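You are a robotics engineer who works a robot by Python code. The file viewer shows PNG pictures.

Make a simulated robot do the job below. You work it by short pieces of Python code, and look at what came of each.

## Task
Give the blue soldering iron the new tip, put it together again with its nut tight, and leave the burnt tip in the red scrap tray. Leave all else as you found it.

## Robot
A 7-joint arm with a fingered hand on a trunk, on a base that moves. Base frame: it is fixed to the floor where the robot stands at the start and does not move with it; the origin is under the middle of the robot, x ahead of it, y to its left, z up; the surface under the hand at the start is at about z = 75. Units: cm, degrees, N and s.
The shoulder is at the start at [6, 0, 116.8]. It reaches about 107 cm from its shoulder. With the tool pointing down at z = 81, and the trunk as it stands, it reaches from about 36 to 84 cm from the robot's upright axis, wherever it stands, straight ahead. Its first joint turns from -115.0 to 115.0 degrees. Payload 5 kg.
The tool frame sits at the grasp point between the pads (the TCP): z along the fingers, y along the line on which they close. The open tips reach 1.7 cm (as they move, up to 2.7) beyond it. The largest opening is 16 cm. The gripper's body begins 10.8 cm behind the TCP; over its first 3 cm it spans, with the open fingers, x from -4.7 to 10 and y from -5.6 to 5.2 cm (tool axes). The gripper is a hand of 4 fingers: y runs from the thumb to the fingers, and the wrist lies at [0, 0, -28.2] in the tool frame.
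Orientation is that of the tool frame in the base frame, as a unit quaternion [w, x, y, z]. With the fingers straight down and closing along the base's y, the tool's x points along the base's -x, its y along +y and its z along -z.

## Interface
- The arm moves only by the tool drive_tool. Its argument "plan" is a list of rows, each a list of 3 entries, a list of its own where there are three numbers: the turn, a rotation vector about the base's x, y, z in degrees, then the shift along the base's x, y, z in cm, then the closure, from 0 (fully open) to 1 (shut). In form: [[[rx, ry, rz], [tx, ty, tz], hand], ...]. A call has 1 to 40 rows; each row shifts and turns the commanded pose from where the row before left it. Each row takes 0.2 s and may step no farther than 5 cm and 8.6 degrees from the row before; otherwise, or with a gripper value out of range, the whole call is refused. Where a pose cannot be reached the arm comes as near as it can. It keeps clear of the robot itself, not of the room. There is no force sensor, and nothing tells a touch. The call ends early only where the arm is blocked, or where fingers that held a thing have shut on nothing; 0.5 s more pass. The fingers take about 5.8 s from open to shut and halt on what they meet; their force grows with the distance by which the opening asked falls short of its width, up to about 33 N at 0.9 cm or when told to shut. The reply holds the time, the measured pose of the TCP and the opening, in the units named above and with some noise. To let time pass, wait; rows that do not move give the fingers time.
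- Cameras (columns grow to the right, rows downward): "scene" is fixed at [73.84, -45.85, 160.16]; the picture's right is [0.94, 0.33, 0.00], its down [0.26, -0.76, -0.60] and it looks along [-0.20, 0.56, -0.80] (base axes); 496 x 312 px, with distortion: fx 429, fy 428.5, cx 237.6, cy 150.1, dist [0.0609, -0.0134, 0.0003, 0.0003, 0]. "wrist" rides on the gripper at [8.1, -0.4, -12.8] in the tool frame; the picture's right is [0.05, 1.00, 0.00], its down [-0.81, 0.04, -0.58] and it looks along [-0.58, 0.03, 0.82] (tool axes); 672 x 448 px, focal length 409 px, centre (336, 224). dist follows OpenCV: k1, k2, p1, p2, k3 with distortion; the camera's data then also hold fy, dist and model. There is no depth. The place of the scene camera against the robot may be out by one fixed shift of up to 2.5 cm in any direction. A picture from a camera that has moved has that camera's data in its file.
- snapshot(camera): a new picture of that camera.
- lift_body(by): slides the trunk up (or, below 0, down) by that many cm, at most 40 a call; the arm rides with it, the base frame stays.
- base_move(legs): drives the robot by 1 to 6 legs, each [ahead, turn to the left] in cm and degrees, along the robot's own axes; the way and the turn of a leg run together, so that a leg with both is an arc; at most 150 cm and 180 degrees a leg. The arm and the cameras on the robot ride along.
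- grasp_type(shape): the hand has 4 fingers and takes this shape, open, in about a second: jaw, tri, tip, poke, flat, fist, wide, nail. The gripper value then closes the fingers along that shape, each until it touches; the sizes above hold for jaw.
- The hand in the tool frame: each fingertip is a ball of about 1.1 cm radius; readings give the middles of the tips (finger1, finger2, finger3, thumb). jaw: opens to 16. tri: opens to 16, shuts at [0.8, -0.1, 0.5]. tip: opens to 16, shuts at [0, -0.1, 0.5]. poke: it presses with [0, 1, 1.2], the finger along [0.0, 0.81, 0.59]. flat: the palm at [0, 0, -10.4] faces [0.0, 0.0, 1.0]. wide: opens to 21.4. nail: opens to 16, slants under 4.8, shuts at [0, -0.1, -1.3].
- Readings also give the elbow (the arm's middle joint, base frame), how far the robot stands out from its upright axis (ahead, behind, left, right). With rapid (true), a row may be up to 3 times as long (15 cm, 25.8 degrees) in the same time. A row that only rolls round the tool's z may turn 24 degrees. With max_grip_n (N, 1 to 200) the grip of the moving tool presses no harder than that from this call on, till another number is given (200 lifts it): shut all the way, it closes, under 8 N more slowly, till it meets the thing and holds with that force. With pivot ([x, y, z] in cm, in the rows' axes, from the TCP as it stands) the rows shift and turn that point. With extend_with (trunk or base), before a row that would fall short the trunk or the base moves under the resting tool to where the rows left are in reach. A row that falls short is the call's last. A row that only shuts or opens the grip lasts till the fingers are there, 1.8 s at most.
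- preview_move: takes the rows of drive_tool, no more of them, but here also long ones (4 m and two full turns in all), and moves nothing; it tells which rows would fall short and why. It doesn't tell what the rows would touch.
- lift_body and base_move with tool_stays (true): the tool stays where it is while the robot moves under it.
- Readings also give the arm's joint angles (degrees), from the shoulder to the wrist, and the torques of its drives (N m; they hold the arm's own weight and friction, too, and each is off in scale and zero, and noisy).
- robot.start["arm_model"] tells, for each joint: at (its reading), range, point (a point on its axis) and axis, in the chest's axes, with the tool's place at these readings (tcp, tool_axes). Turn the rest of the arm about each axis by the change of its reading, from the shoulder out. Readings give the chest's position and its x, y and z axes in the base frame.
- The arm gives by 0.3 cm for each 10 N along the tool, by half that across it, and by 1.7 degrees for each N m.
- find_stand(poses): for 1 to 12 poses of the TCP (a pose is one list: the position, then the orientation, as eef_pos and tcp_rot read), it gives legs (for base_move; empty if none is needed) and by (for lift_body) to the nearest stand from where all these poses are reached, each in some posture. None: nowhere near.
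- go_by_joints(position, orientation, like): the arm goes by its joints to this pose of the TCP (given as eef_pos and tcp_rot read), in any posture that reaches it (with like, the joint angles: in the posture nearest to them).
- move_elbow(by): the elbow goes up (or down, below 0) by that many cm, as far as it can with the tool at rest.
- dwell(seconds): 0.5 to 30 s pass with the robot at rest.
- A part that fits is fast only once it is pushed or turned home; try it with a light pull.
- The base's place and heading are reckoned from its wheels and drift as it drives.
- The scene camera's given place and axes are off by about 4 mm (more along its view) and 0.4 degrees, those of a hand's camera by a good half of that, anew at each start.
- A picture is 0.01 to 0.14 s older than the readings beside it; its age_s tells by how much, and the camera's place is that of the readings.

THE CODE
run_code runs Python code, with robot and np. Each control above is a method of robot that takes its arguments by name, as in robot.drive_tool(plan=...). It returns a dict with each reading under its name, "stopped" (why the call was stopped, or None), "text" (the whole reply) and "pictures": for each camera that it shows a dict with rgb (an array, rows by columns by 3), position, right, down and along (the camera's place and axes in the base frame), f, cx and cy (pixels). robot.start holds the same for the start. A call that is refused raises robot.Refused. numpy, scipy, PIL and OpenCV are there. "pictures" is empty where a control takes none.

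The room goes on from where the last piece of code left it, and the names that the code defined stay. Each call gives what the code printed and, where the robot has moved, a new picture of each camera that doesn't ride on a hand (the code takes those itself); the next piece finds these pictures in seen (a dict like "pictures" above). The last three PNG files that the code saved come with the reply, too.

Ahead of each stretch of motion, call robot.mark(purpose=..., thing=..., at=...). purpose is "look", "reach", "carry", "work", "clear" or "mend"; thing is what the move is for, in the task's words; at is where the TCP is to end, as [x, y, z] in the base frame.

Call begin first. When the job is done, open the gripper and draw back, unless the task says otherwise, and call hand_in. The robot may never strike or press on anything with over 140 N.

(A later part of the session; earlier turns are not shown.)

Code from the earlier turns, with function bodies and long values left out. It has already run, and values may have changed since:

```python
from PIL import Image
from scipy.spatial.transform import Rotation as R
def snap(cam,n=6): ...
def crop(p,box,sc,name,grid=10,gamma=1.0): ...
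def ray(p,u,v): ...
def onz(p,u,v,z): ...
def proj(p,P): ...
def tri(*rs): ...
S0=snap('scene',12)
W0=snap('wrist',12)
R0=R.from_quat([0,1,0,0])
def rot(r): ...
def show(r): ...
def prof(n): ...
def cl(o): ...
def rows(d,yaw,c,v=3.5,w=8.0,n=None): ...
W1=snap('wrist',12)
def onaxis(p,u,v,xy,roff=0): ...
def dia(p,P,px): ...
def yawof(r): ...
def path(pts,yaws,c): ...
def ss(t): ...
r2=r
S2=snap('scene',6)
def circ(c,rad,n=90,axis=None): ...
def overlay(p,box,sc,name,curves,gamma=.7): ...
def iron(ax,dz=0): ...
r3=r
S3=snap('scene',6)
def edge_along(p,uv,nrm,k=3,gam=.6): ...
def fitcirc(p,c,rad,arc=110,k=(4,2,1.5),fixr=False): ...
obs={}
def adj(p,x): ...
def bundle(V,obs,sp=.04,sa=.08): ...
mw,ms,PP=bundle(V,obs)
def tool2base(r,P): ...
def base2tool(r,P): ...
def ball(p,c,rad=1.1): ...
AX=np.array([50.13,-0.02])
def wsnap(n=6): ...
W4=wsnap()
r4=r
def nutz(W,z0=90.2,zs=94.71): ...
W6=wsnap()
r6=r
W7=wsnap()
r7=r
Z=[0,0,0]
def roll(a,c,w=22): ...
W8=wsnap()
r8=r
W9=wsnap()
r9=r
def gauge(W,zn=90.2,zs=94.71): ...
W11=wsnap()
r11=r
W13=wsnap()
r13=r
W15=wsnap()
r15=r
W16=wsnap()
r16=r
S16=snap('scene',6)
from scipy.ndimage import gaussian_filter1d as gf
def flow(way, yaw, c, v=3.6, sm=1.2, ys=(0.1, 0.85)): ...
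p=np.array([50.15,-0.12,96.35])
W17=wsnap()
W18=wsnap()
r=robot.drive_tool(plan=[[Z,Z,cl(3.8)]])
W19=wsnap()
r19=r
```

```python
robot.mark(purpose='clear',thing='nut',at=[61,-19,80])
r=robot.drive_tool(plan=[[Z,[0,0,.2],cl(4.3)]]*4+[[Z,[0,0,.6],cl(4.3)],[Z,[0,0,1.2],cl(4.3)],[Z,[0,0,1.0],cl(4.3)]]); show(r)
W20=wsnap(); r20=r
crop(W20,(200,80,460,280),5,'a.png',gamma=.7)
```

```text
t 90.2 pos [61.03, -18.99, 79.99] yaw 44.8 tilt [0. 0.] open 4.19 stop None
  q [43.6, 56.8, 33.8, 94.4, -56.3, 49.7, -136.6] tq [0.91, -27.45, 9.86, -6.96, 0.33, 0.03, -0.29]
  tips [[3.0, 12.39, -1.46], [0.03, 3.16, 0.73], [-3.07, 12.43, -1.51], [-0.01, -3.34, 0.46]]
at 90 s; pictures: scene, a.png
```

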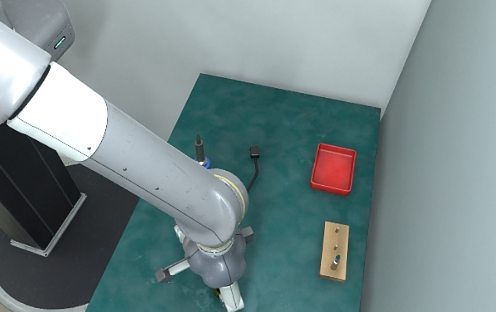

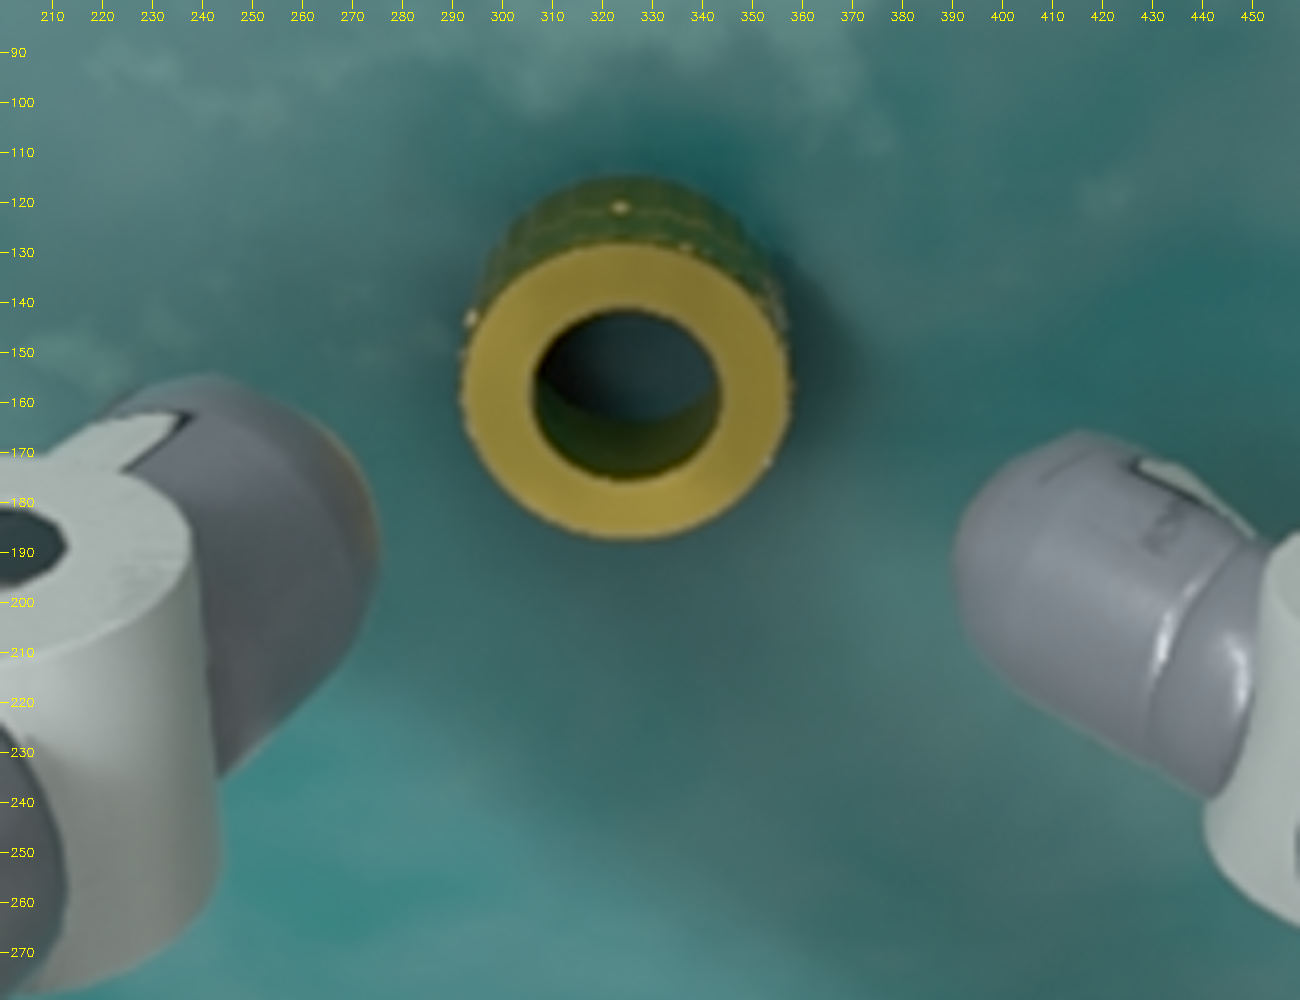

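```python
c,rr,e=fitcirc(W20,onz(W20,325,159,76.6),1.42,arc=180); NUT=c; print(c,rr,e)
print(fitcirc(W20,onz(W20,325,159,76.6),.84,arc=180))
robot.mark(purpose='reach',thing='sleeve of the soldering iron',at=[50.13,-0.02,93.8])
r=robot.drive_tool(plan=flow([[61,-19,80],[60,-17.5,95],[56,-10,101],[*AX,101],[*AX,93.8]],0,cl(3.6))); show(r)
W21=wsnap(); r21=r
cs,rs,e=fitcirc(W21,[*AX,94.71],.81,k=(6,2,1.5)); print(cs,rs,e,base2tool(r,cs))
overlay(W21,(220,80,440,300),5,'a.png',[circ([*AX,94.71],.81),circ([*AX,89.3],.9),circ([*AX,88.3],1.25),circ([*AX,87.8],1.72)])
```

```text
[ 61.35 -19.34  76.6 ] 1.4216123501075677 0.0062462321081264705
(array([ 61.34, -19.34,  76.6 ]), np.float64(0.8280113533761876), np.float64(0.0026889338659991102))
t 94.1 pos [50.25, -0.08, 93.78] yaw 44.8 tilt [-0.04  0.11] open 3.63 stop None
  q [40.3, 29.1, 46.7, 122.4, -44.8, 48.2, -119.7] tq [1.26, -17.89, 6.77, -7.59, 0.33, -0.09, -0.34]
  tips [[2.9, 12.38, -1.3], [-0.01, 2.79, 0.55], [-3.04, 12.38, -1.48], [-0.02, -3.1, 0.39]]
[50.   -0.08 94.71] 0.8005358144248348 0.007579599591480135 [ 0.17  0.18 -0.93]
at 94 s; pictures: scene, a.png
```

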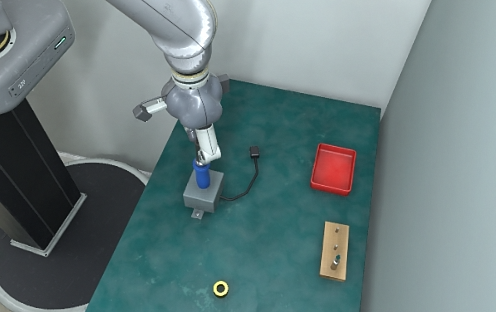

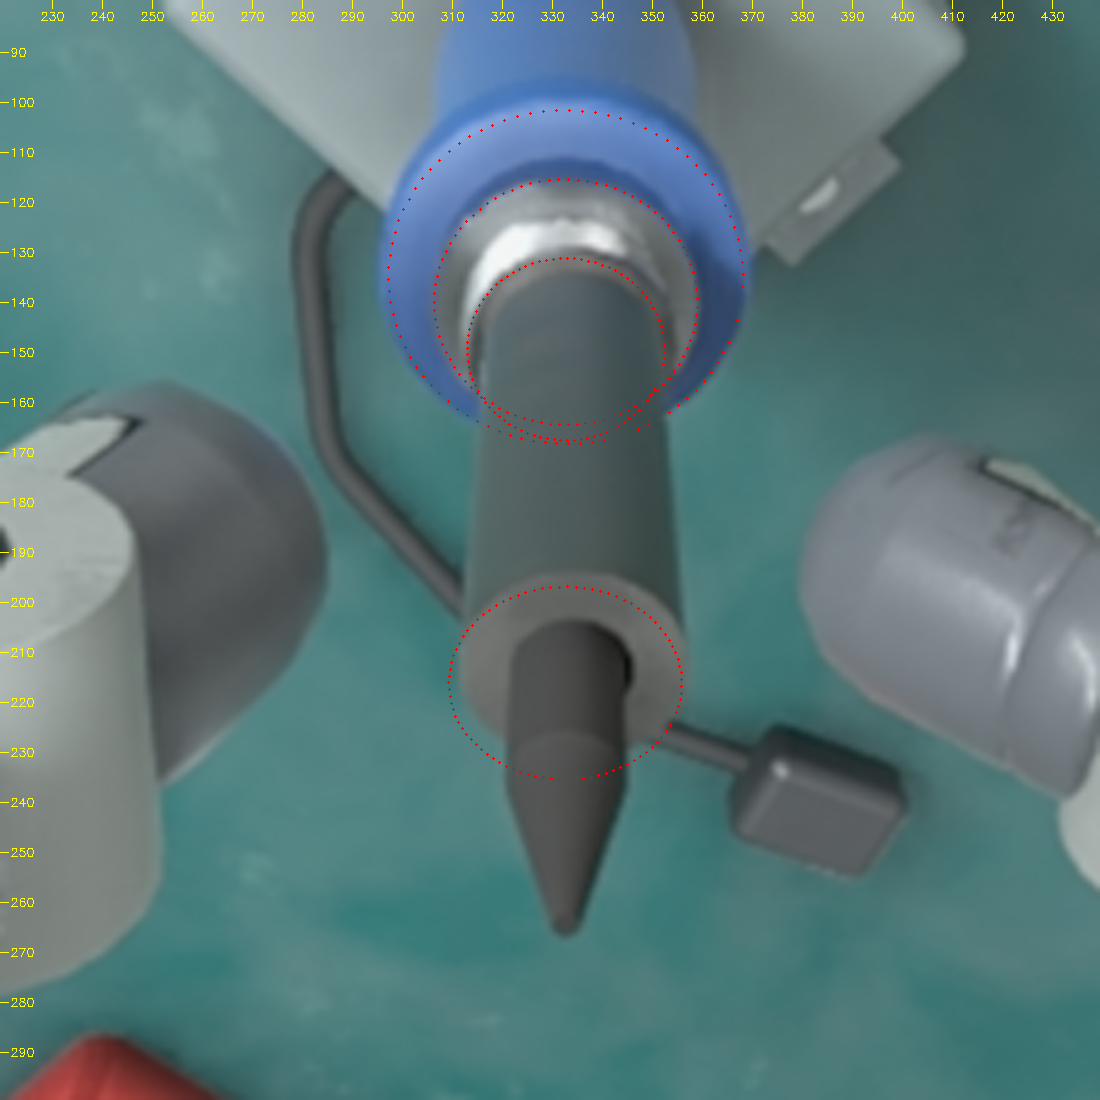

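```python
r=robot.drive_tool(plan=[[Z,[-0.14,-0.02,0],cl(2.6)],[Z,Z,1.0]],max_grip_n=12); show(r)
W22=wsnap(); r22=r
cs,rs,e=fitcirc(W22,[*AX,94.71],.81,k=(6,2,1.5)); print(cs,rs,e,base2tool(r,cs))
robot.mark(purpose='carry',thing='sleeve',at=[50.1,-0.04,96.8])
r=robot.drive_tool(plan=rows([0,0,3],0,1.0,n=6)); show(r)
W23=wsnap(); r23=r
Image.fromarray(np.hstack([crop(W,(260,70,400,290),5,None,gamma=.6) for W in (W22,W23)])).save('b.png')
```

```text
t 96.0 pos [49.96, -0.04, 93.76] yaw 44.8 tilt [-0.04  0.11] open 1.42 stop None
  q [40.6, 28.8, 46.7, 122.8, -44.6, 48.0, -119.7] tq [0.48, -17.52, 7.7, -7.53, 0.13, -0.22, -0.3]
  tips [[3.09, 10.87, -0.23], [0.01, 1.31, 0.53], [-2.97, 11.4, -0.71], [-0.09, -2.05, 0.36]]
[50.22  0.01 94.71] 0.8070920141402134 0.0065579169879025345 [-0.22 -0.15 -0.95]
t 97.5 pos [49.8, -0.03, 96.82] yaw 44.8 tilt [0. 0.] open 1.42 stop None
  q [44.1, 25.9, 50.8, 122.1, -42.4, 52.0, -123.4] tq [0.31, -15.86, 8.04, -8.14, 0.22, -0.05, -0.36]
  tips [[2.93, 9.74, 0.43], [0.01, 1.31, 0.53], [-2.98, 9.52, 0.45], [-0.09, -2.05, 0.36]]
at 98 s; pictures: scene, b.png
```

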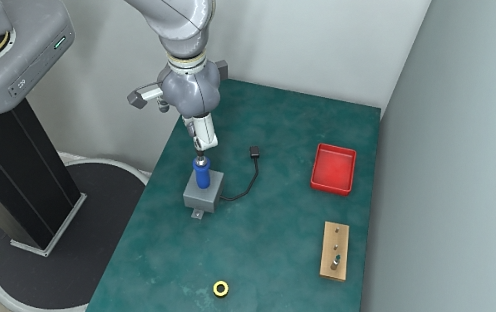

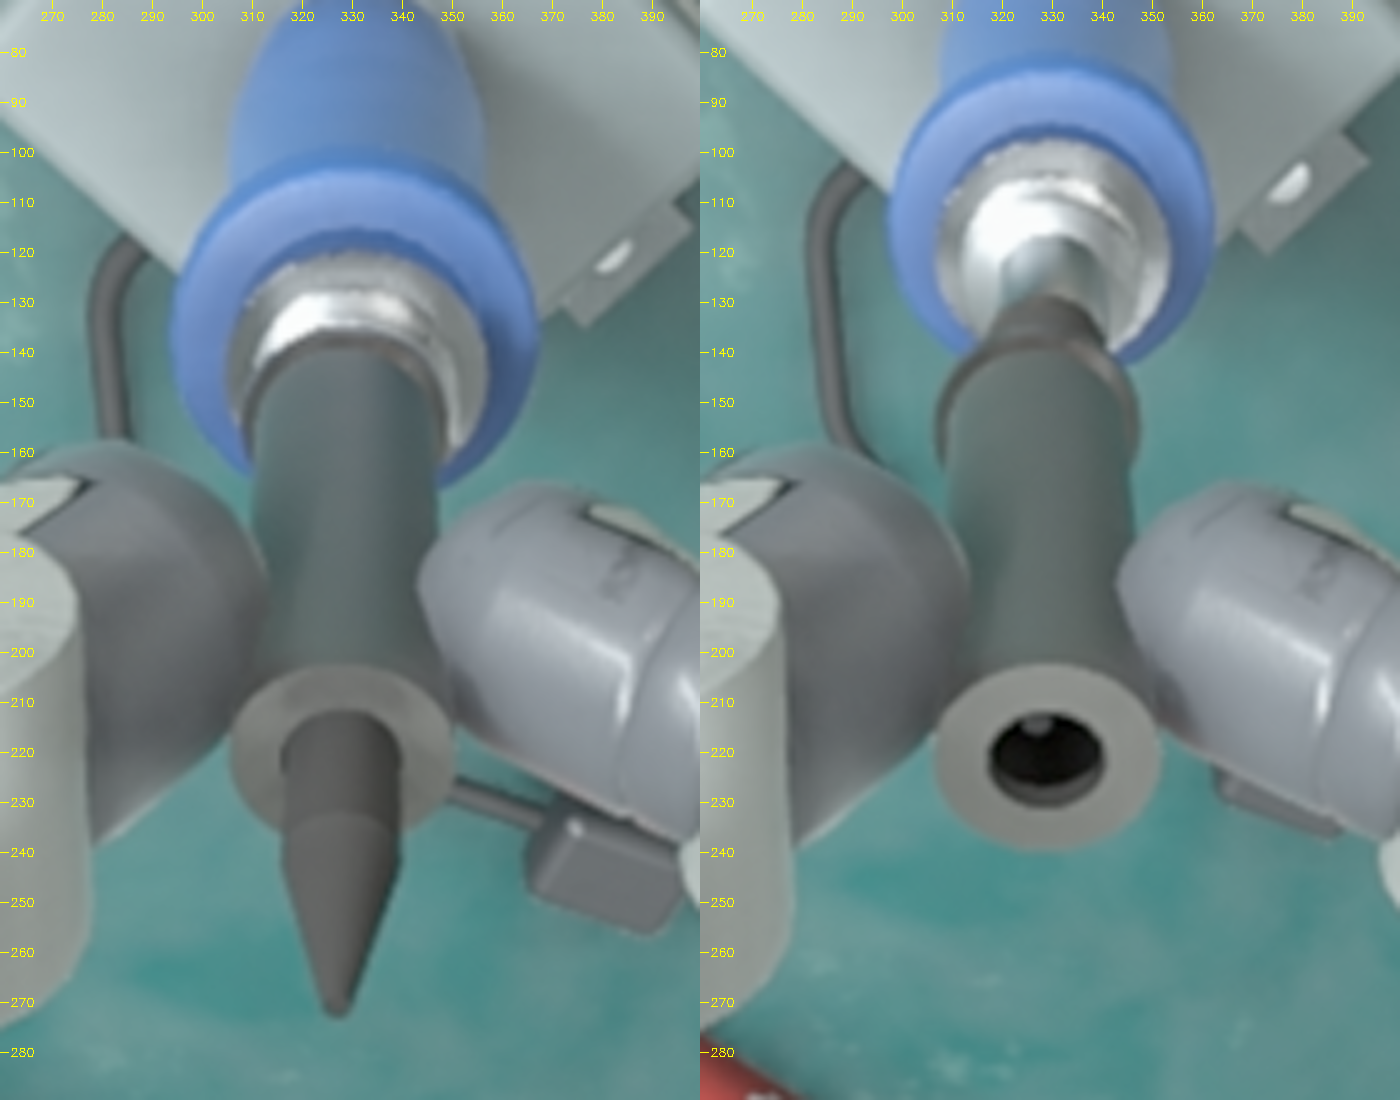

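```python
S23=snap('scene',6)
def trayl(r,p,uv):
    o,d=ray(adj(p,ms),*uv); return base2tool(r,o),rot(r).inv().apply(d)
print('box',tri(trayl(r2,S2,(153,73)),trayl(r23,S23,(224,71))))
print('cam',tri(trayl(r2,S2,(234,35)),trayl(r23,S23,(137,99))))
def sleevepose(W,r,z=-0.95):
    c0=tool2base(r,[-.1,-.1,z]); cs,rs,e=fitcirc(W,c0,.81,arc=180,k=(6,2,1.5)); ci,ri,e2=fitcirc(W,cs,.42,arc=180,k=(2,1.5))
    cb,rb,e3=fitcirc(W,cs-[0,0,5.4],.9,arc=100,k=(3,2,1.5))
    print('top',base2tool(r,cs),round(rs,3),'hole',base2tool(r,ci),round(ri,3),'flange',base2tool(r,cb),round(rb,3))
    return cs,cb
sleevepose(W23,r23)
pl=flow([[50,-.04,96.8],[50.05,-.03,104.5],[60,0,104],[80.1,0.15,93],[80.1,0.15,83.6]],0,1.0)
print(robot.preview_move(plan=pl)['text'])
```

```text
box (array([ -5.89,  -0.43, -14.23]), [np.float64(0.05305002920682714), np.float64(0.05305002920682846)])
cam (array([  8.99,  -0.46, -14.32]), [np.float64(0.034187923206403216), np.float64(0.03418792320640635)])
top [-0.12 -0.03 -0.95] 0.714 hole [-0.07  0.01 -0.95] 0.449 flange [-0.34 -0.05  4.45] 1.165
every row is in reach
fingertips at the last pose, as now bent (base frame): [[71.1, 4.9, 83.2], [79.1, 1.1, 83.1], [75.5, 9.0, 83.2], [81.4, -1.3, 83.3]]
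at 98 s; pictures: scene
```

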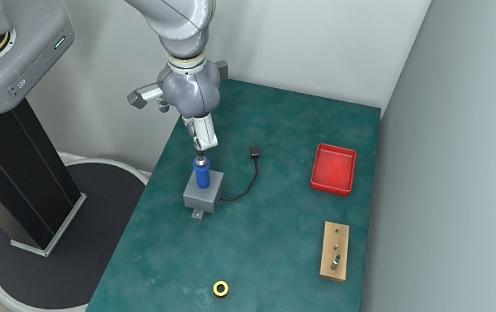

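```python
def boxc(r,lo,hi):
    C=[]
    for i in range(3):
        for a in (0,1):
            for b in (0,1):
                P=np.zeros((15,3)); j,k=(i+1)%3,(i+2)%3
                P[:,i]=np.linspace(lo[i],hi[i],15);P[:,j]=(lo,hi)[a][j];P[:,k]=(lo,hi)[b][k]; C.append(tool2base(r,P))
    return C
ims=[]
for S,rr_,box in ((S23,r23,(180,40,260,130)),(S2,r2,(135,30,215,120)),(S3,r3,(175,80,255,170))):
    overlay(adj(S,ms),box,7,'t.png',boxc(rr_,[-6.6,-1.8,-16],[-5,1.0,-12.5])+[tool2base(rr_,circ([0,0,z],7)) for z in (-4,)]); ims.append(np.array(Image.open('t.png')))
Image.fromarray(np.hstack(ims)).save('a.png')
crop(S0,(350,0,450,150),7,'b.png',gamma=1)
```

```text
at 98 s; pictures: t.png, a.png, b.png
```

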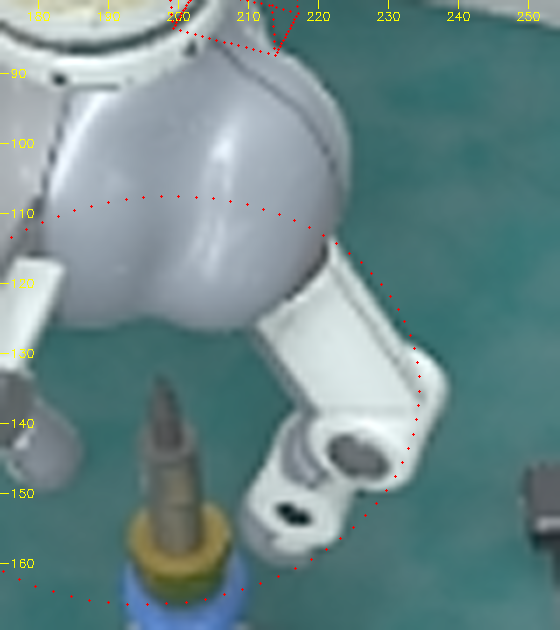

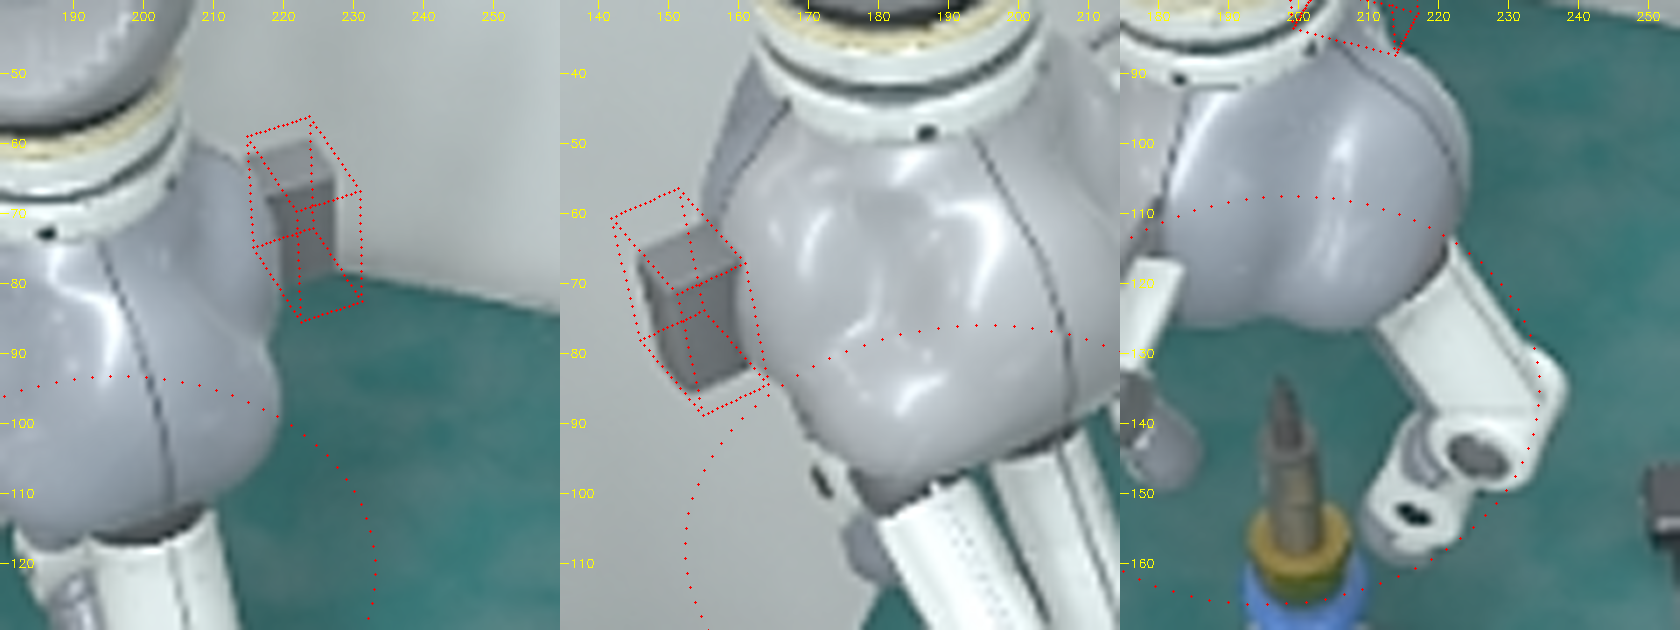

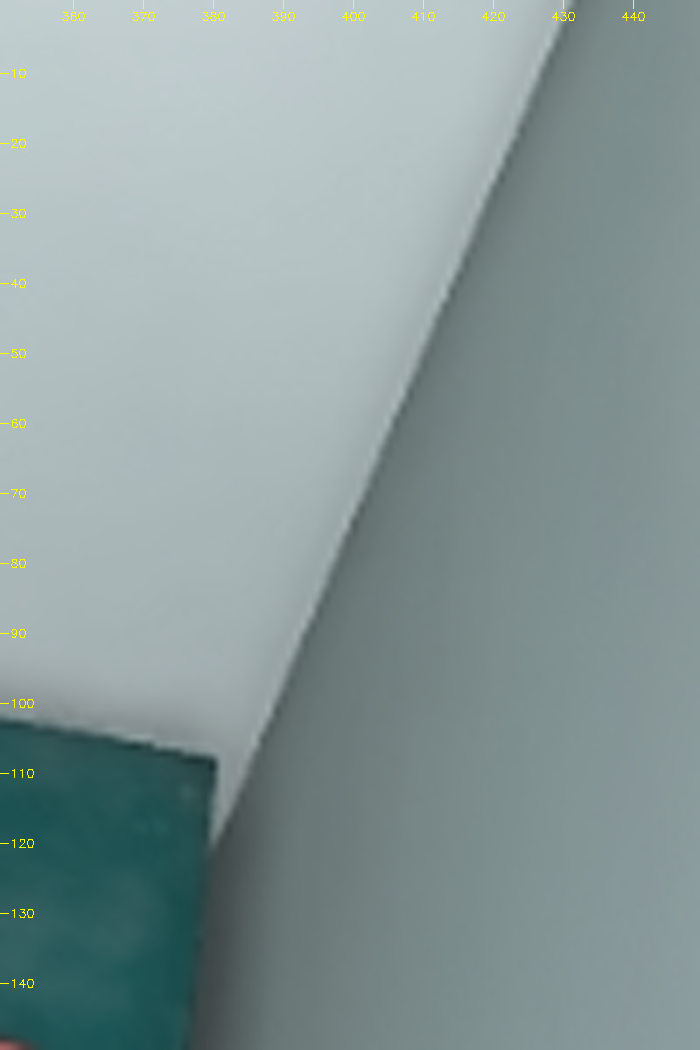

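```python
robot.mark(purpose='carry',thing='sleeve',at=[80.1,0.15,80.8])
pl=flow([[49.92,-.04,96.8],[50.05,-.03,105],[60,0,104],[80.1,0.15,93],[80.1,0.15,83.6]],0,1.0,v=3.2,sm=1.0)
r=robot.drive_tool(plan=pl+[[Z,Z,1.0]]); show(r)
W24=wsnap(); r24=r; S24=snap('scene',6)
P3=PP['peg3top']
overlay(W24,(240,60,420,260),5,'a.png',[circ(P3,.25,20),circ([*P3[:2],76.2],.25,20)])
crop(W24,(0,0,672,448),2,'b.png',grid=50)
```

```text
t 102.7 pos [80.1, 0.22, 83.63] yaw 44.8 tilt [-0.04  0.11] open 1.42 stop None
  q [13.6, 73.4, 34.7, 48.6, -58.7, 78.3, -142.7] tq [-0.3, -36.13, 9.34, -9.02, 0.17, -0.16, -0.19]
  tips [[2.93, 9.74, 0.43], [0.02, 1.33, 0.56], [-3.06, 9.45, 0.38], [-0.09, -2.05, 0.36]]
at 103 s; pictures: scene, a.png, b.png
```

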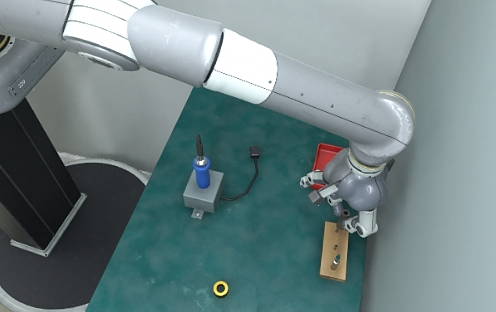

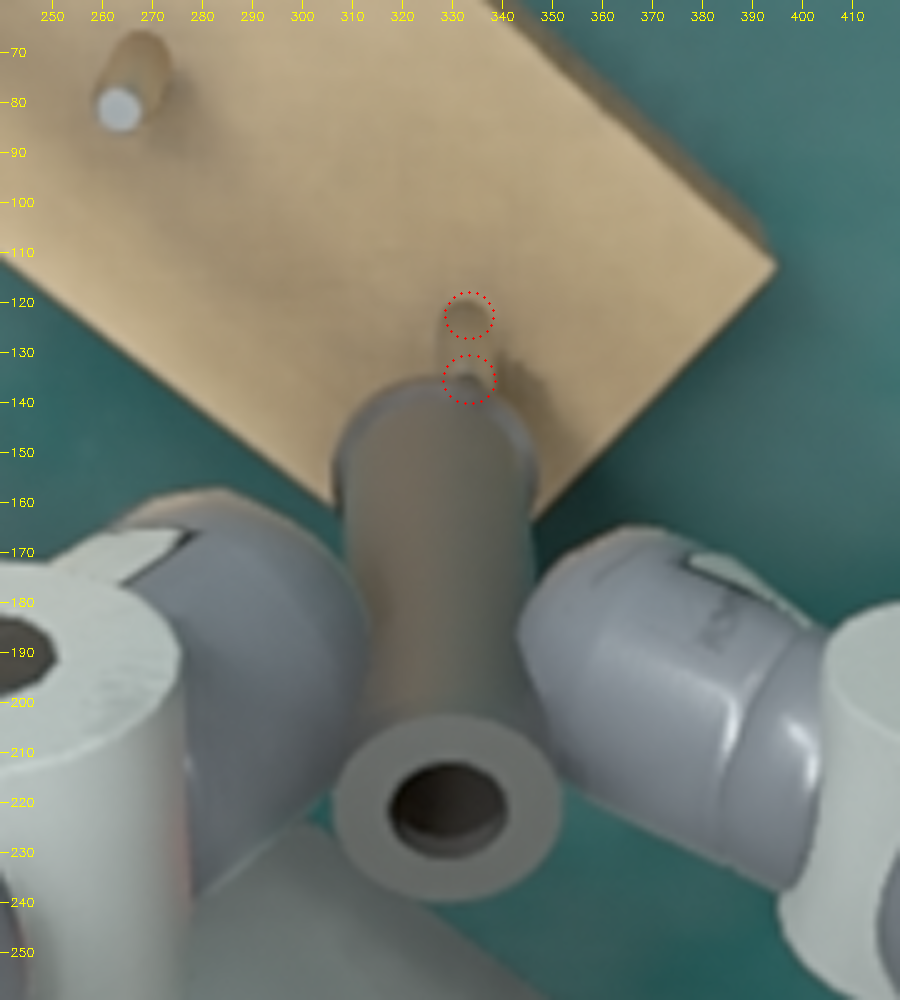

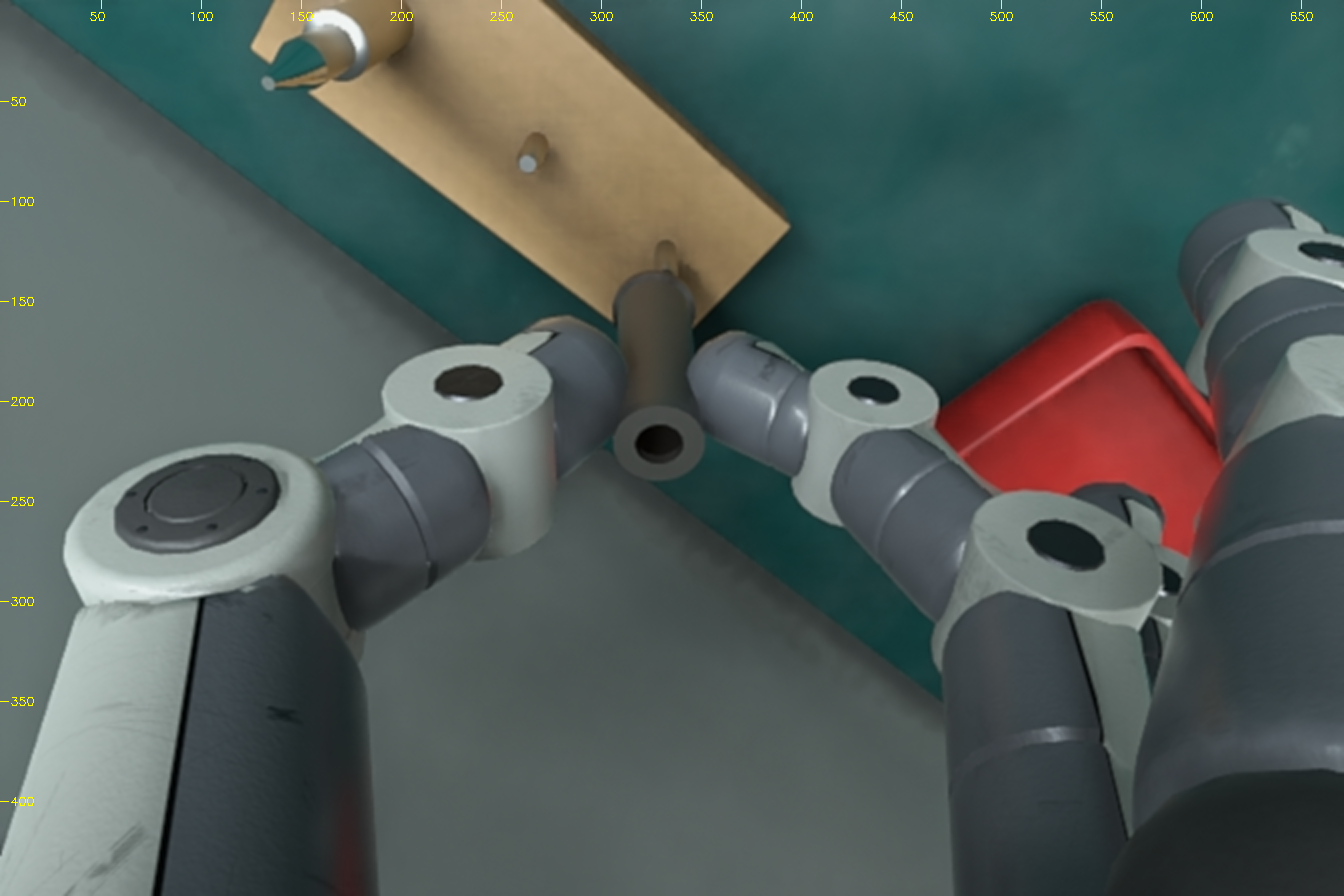

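```python
cb,rb,e=fitcirc(W24,onz(W24,326.5,154.5,83.63-4.5),.92,arc=100,k=(2,1.5)); print('flange',cb,rb,e,base2tool(r,cb))
ct,rt,e=fitcirc(W24,onz(W24,329.3,222,83.63+.95),.42,arc=180,k=(2,1.5)); print('top',ct,rt,e,base2tool(r,ct))
print('peg3 base',onz(W24,332.5,124.3,76.2),'peg2 top',onz(W24,263.3,81.5,77.85),'peg2 base',onz(W24,268,70.5,76.2),'apex',onz(W24,133.5,41,82.8))
Sx=adj(S0,ms); W1a=adj(W1,mw); W0a=adj(W0,mw)
for k,uv in {'peg2top':(263.3,81.5),'newtip':(133.5,41),'blk-x+y':(394.5,113)}.items():
    print(k,tri(ray(W24,*uv),ray(W1a,*obs['W1',k]),ray(W0a,*obs['W0',k]),ray(Sx,*obs['S',k])))
crop(W24,(115,0,225,60),12,'a.png',gamma=.8)
crop(S24,(175,125,235,195),14,'b.png',gamma=.7)
```

```text
flange [80.65  0.27 79.13] 0.9553356966447712 0.011194201545592586 [-0.42 -0.36  4.5 ]
top [80.54  0.39 84.58] 0.41766288107185856 0.005760654636492946 [-0.43 -0.19 -0.95]
peg3 base [80.27  0.25 76.2 ] peg2 top [80.76 -3.78 77.85] peg2 base [80.73 -3.81 76.2 ] apex [81.22 -7.81 82.8 ]
peg2top (array([80.72, -3.8 , 77.83]), [np.float64(0.05146934003503439), np.float64(0.0819010224830639), np.float64(0.15143786079279306), np.float64(0.05326535207809498)])
newtip (array([81.18, -7.81, 82.8 ]), [np.float64(0.038867077181098456), np.float64(0.06217973230243839), np.float64(0.08932258462578346), np.float64(0.011153670551762609)])
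blk-x+y (array([77.46,  1.92, 76.12]), [np.float64(0.09146647463459749), np.float64(0.1104128649711194), np.float64(0.1372783048038725), np.float64(0.06946268769036967)])
at 103 s; pictures: a.png, b.png
```

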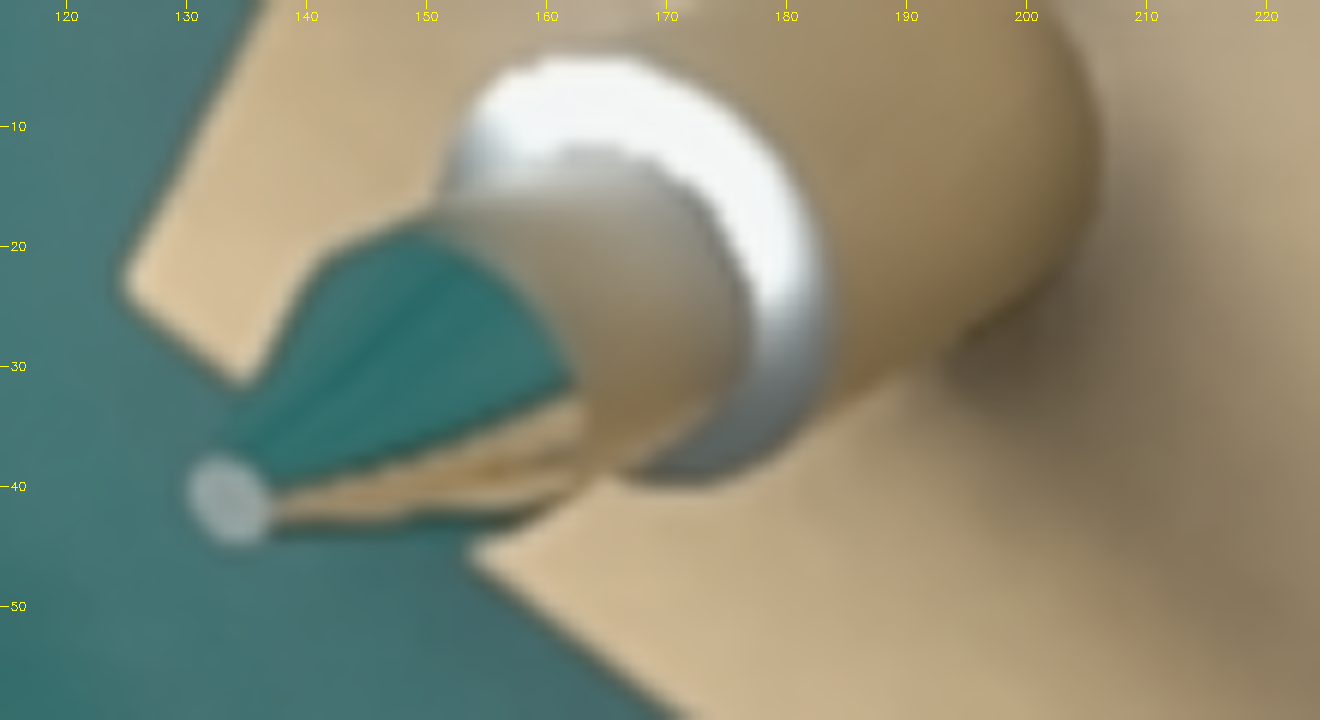

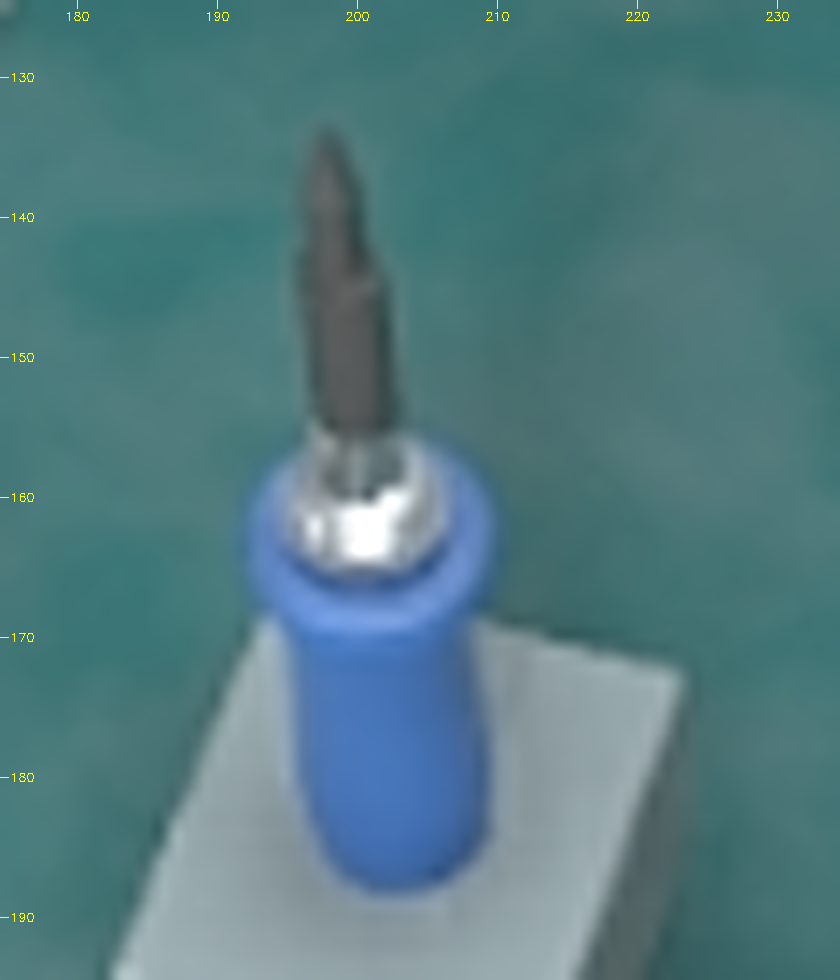

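```python
r=robot.drive_tool(plan=[[Z,[-.2,-.02,-.3],1.0],[Z,[-.15,-.02,-.5],1.0]]+[[Z,[0,0,-d],1.0] for d in (.6,.6,.45,.3,.2)]); show(r)
W25=wsnap(); r25=r; S25=snap('scene',6)
cb,rb,e=fitcirc(W25,onz(W25,326.5,154.5,76.2),.92,arc=100,k=(3,1.5)); print('flange',cb,rb,e)
ct,rt,e=fitcirc(W25,onz(W25,329.3,222,81.65),.42,arc=180,k=(3,1.5)); print('top',ct,rt,e)
crop(W25,(240,90,420,260),5,'a.png',gamma=.8)
crop(S25,(315,195,365,250),14,'b.png',gamma=.7)
```

```text
t 104.3 pos [79.6, 0.21, 80.73] yaw 44.8 tilt [-0.04  0.11] open 1.43 stop None
  q [14.4, 75.7, 36.3, 49.4, -60.8, 75.9, -140.6] tq [0.06, -33.23, 8.73, -8.67, 0.35, 0.03, -0.27]
  tips [[2.93, 9.74, 0.43], [0.0, 1.29, 0.55], [-3.06, 9.45, 0.38], [-0.02, -1.85, 0.28]]
flange [80.26  0.35 76.2 ] 0.9701736461601278 0.003989728020492023
top [80.19  0.45 81.65] 0.4178495581713447 0.0037471499638591643
at 104 s; pictures: scene, a.png, b.png
```

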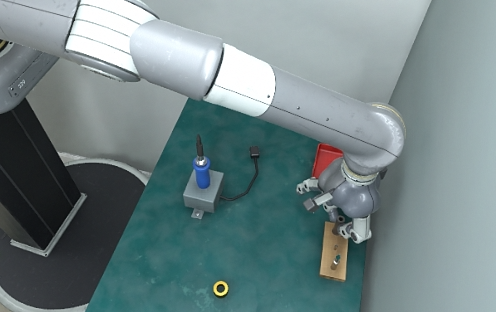

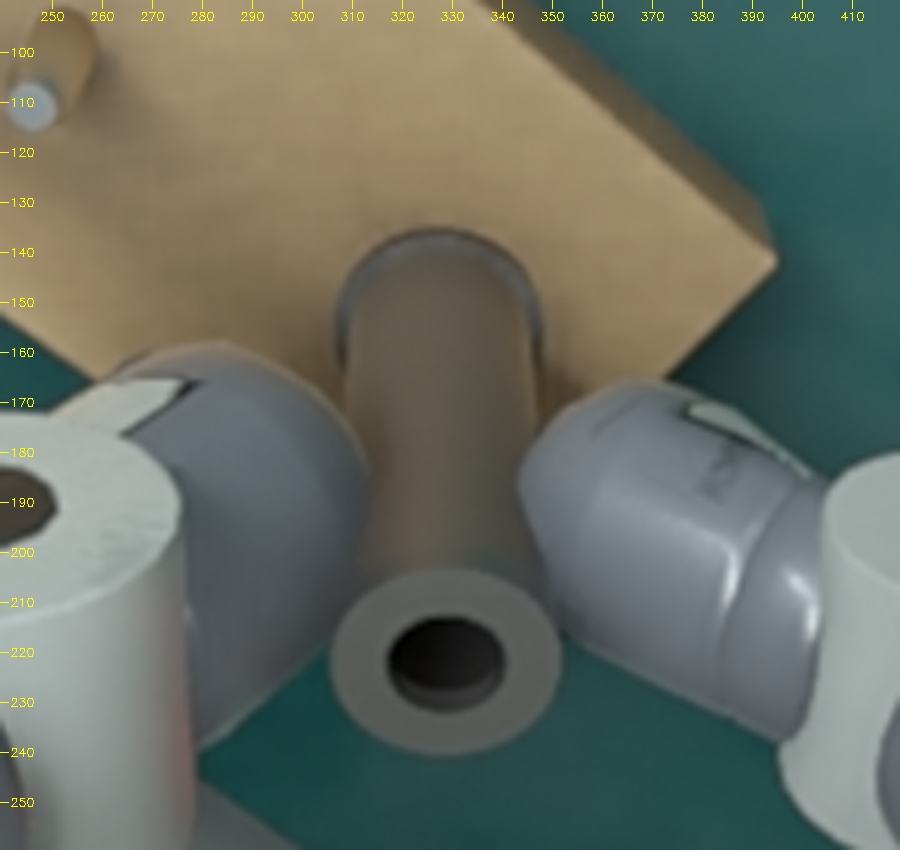

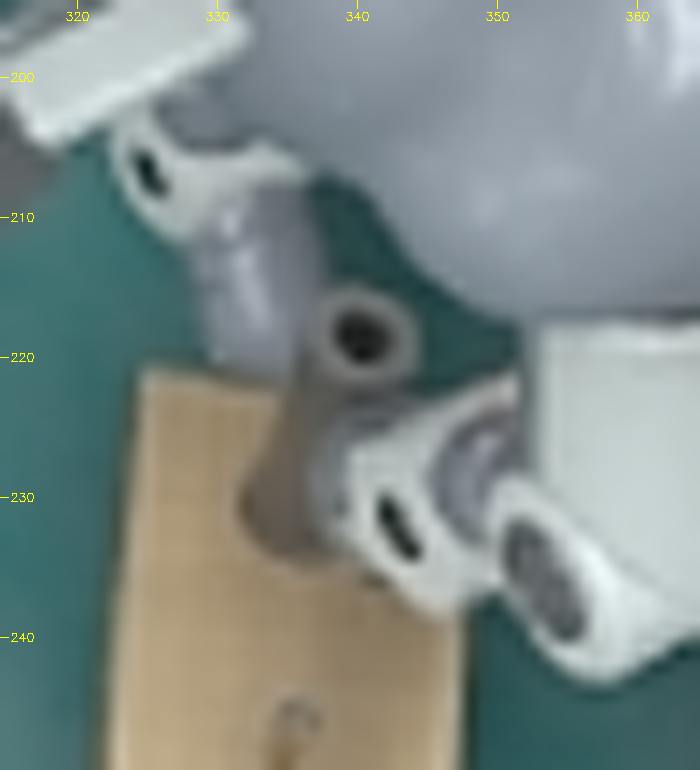

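```python
robot.mark(purpose='clear',thing='sleeve',at=[79.7,0.15,80.7])
r=robot.drive_tool(plan=[[Z,Z,cl(3.3)]]); show(r)
W26=wsnap(); r26=r
ct,rt,e=fitcirc(W26,onz(W26,329.3,222,81.65),.42,arc=180,k=(4,2,1.5)); print('top',ct,rt,e)
assert e<.02 and abs(rt-.42)<.03
robot.mark(purpose='reach',thing='burnt tip',at=[50.13,-0.02,93.7])
pl=flow([[79.68,0.17,80.65],[79.68,0.17,88],[62,0,101],[*AX,101],[*AX,93.7]],0,cl(3.3),v=3.4,sm=1.0)
r=robot.drive_tool(plan=pl+[[Z,Z,cl(3.3)]]*2); show(r)
W27=wsnap(); r27=r
def tipm(xy,zb): return [circ([*xy,zb],.6,40),circ([*xy,zb+3.3],.6,40),circ([*xy,zb+5.1],.38,30),circ([*xy,zb+6.6],.1,10)]
overlay(W27,(250,90,410,290),6,'a.png',tipm(AX,90.8)+[circ([*AX,87.8],1.72)],gamma=.6)
print(fitcirc(W27,[*AX,87.8],1.72,arc=70,k=(5,2,1.5),fixr=True))
```

```text
t 105.8 pos [79.67, 0.17, 80.64] yaw 44.8 tilt [-0.04  0.11] open 3.54 stop None
  q [14.4, 75.8, 36.3, 49.4, -60.8, 75.9, -140.6] tq [-0.07, -35.32, 9.25, -8.29, 0.22, -0.22, -0.28]
  tips [[3.04, 12.31, -1.28], [0.0, 2.73, 0.64], [-3.02, 12.3, -1.41], [0.05, -2.9, 0.28]]
top [80.17  0.21 81.65] 0.41383050809811656 0.003221958204785158
t 110.5 pos [50.18, -0.03, 93.56] yaw 44.8 tilt [-0.04  0.11] open 3.55 stop None
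  q [41.8, 30.2, 48.5, 122.4, -47.1, 48.7, -118.0] tq [-0.64, -17.22, 8.24, -7.29, 0.16, -0.15, -0.28]
  tips [[2.99, 12.19, -1.35], [0.0, 2.73, 0.64], [-2.97, 12.43, -1.56], [0.05, -2.9, 0.28]]
(array([50.08, -0.18, 87.8 ]), np.float64(1.72), np.float64(0.013771476502572044))
at 111 s; pictures: scene, a.png
```

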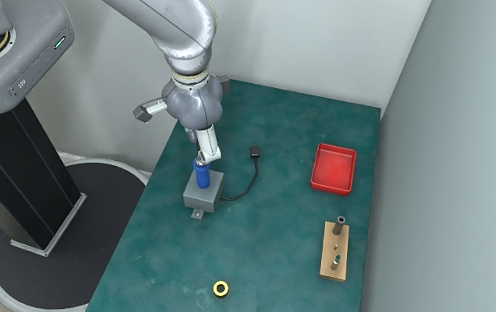

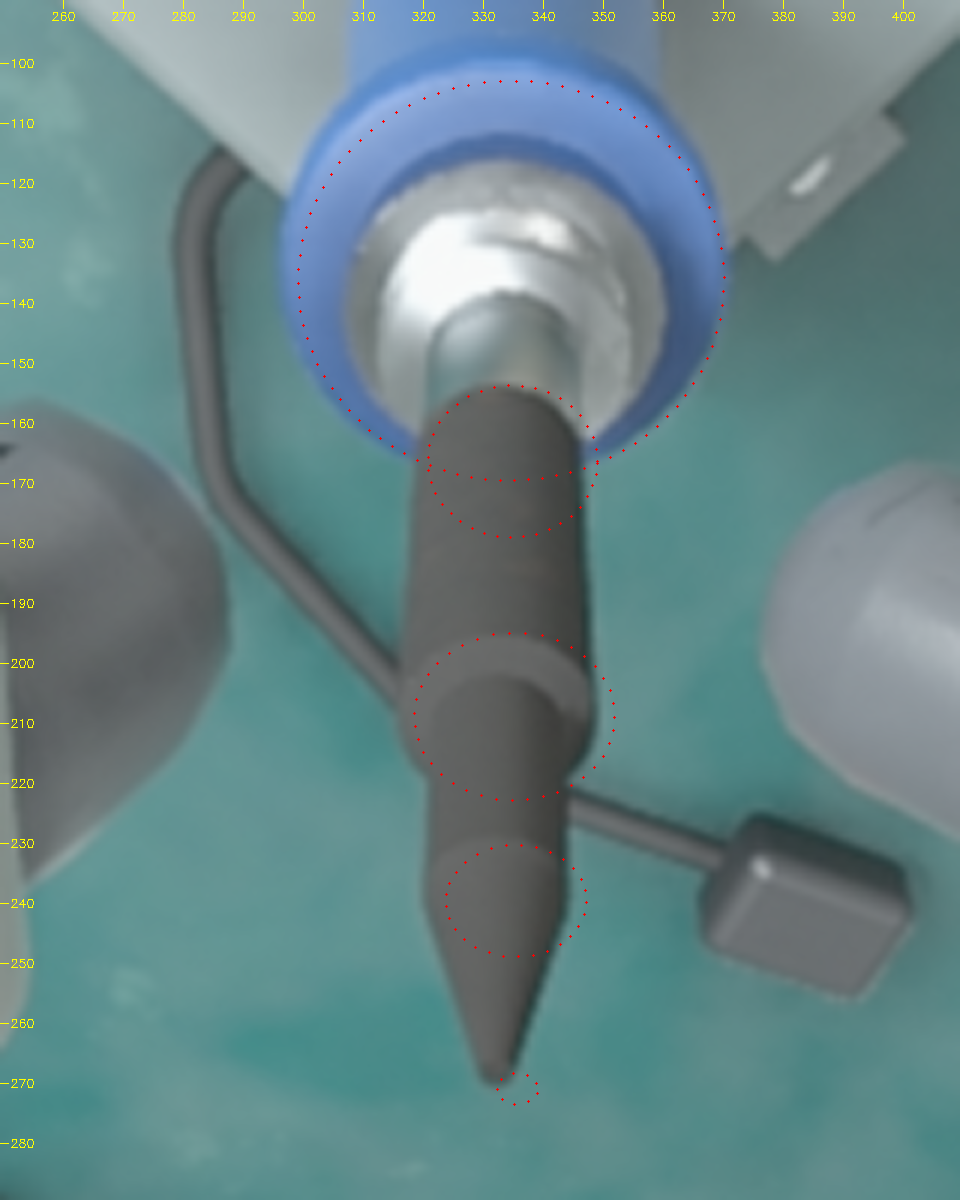

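```python
prs=[(r4,W4),(r6,W6),(r7,W7),(r8,W8),(r9,W9),(r11,W11),(r13,W13),(r15,W15),(r16,W16),(r19,W19),(r20,W20),(r22,W22),(r23,W23),(r25,W25),(r26,W26),(r27,W27)]
CP=np.array([base2tool(a,b['position']) for a,b in prs]); print(CP.mean(0),CP.std(0))
CR=R.concatenate([rot(a).inv()*R.from_matrix(np.c_[b['right'],b['down'],b['along']]) for a,b in prs]); CRm=CR.mean(); print(np.degrees((CR*CRm.inv()).as_rotvec()).std(0))
def local(W,yaw=0):
    # camera relative to the TCP, in base-parallel axes for a vertical tool at this yaw
    Q=R.from_euler('z',yaw,degrees=True)*R0; q=dict(W); q['position']=Q.apply(CP.mean(0)); q['right'],q['down'],q['along']=(Q*CRm).as_matrix().T; return q
L=local(W27,44.8)
print(fitcirc(L,onz(L,333,166,90.8-93.62),.6,arc=90,k=(2,1.5)))
robot.mark(purpose='work',thing='burnt tip (pull off the heater)',at=[50.13,-0.02,98])
r=robot.drive_tool(plan=[[Z,Z,1.0]],max_grip_n=12); show(r)
W28=wsnap(); r28=r
r=robot.drive_tool(plan=[[Z,Z,1.0]]+rows([0,0,4.2],0,1.0,n=8)); show(r)
W29=wsnap(); r29=r; S29=snap('scene',6)
Image.fromarray(np.hstack([crop(W,(265,70,395,290),6,None,gamma=.6) for W in (W28,W29)])).save('b.png')
```

```text
[  7.95  -0.36 -12.79] [0.11 0.08 0.04]
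[0.06 0.09 0.1 ]
(array([ 0.09,  0.07, -2.82]), np.float64(0.5976731155833219), np.float64(0.0049245169007273715))
t 112.4 pos [50.14, 0.01, 93.53] yaw 44.8 tilt [-0.04  0.11] open 0.87 stop None
  q [41.7, 30.3, 48.5, 122.4, -47.1, 48.7, -118.0] tq [1.55, -17.42, 7.82, -8.13, -0.06, -0.3, -0.36]
  tips [[3.04, 11.34, -0.62], [0.01, 1.31, 0.56], [-3.09, 11.46, -0.64], [-0.06, -1.57, 0.29]]
t 114.6 pos [50.22, -0.09, 97.89] yaw 44.8 tilt [-0.04  0.11] open 0.87 stop None
  q [45.8, 25.6, 53.0, 121.0, -42.7, 54.3, -124.6] tq [-0.38, -15.95, 7.34, -8.79, 0.23, -0.06, -0.17]
  tips [[2.98, 9.61, 0.35], [0.01, 1.31, 0.56], [-3.01, 9.48, 0.39], [-0.06, -1.57, 0.29]]
at 115 s; pictures: scene, b.png
```

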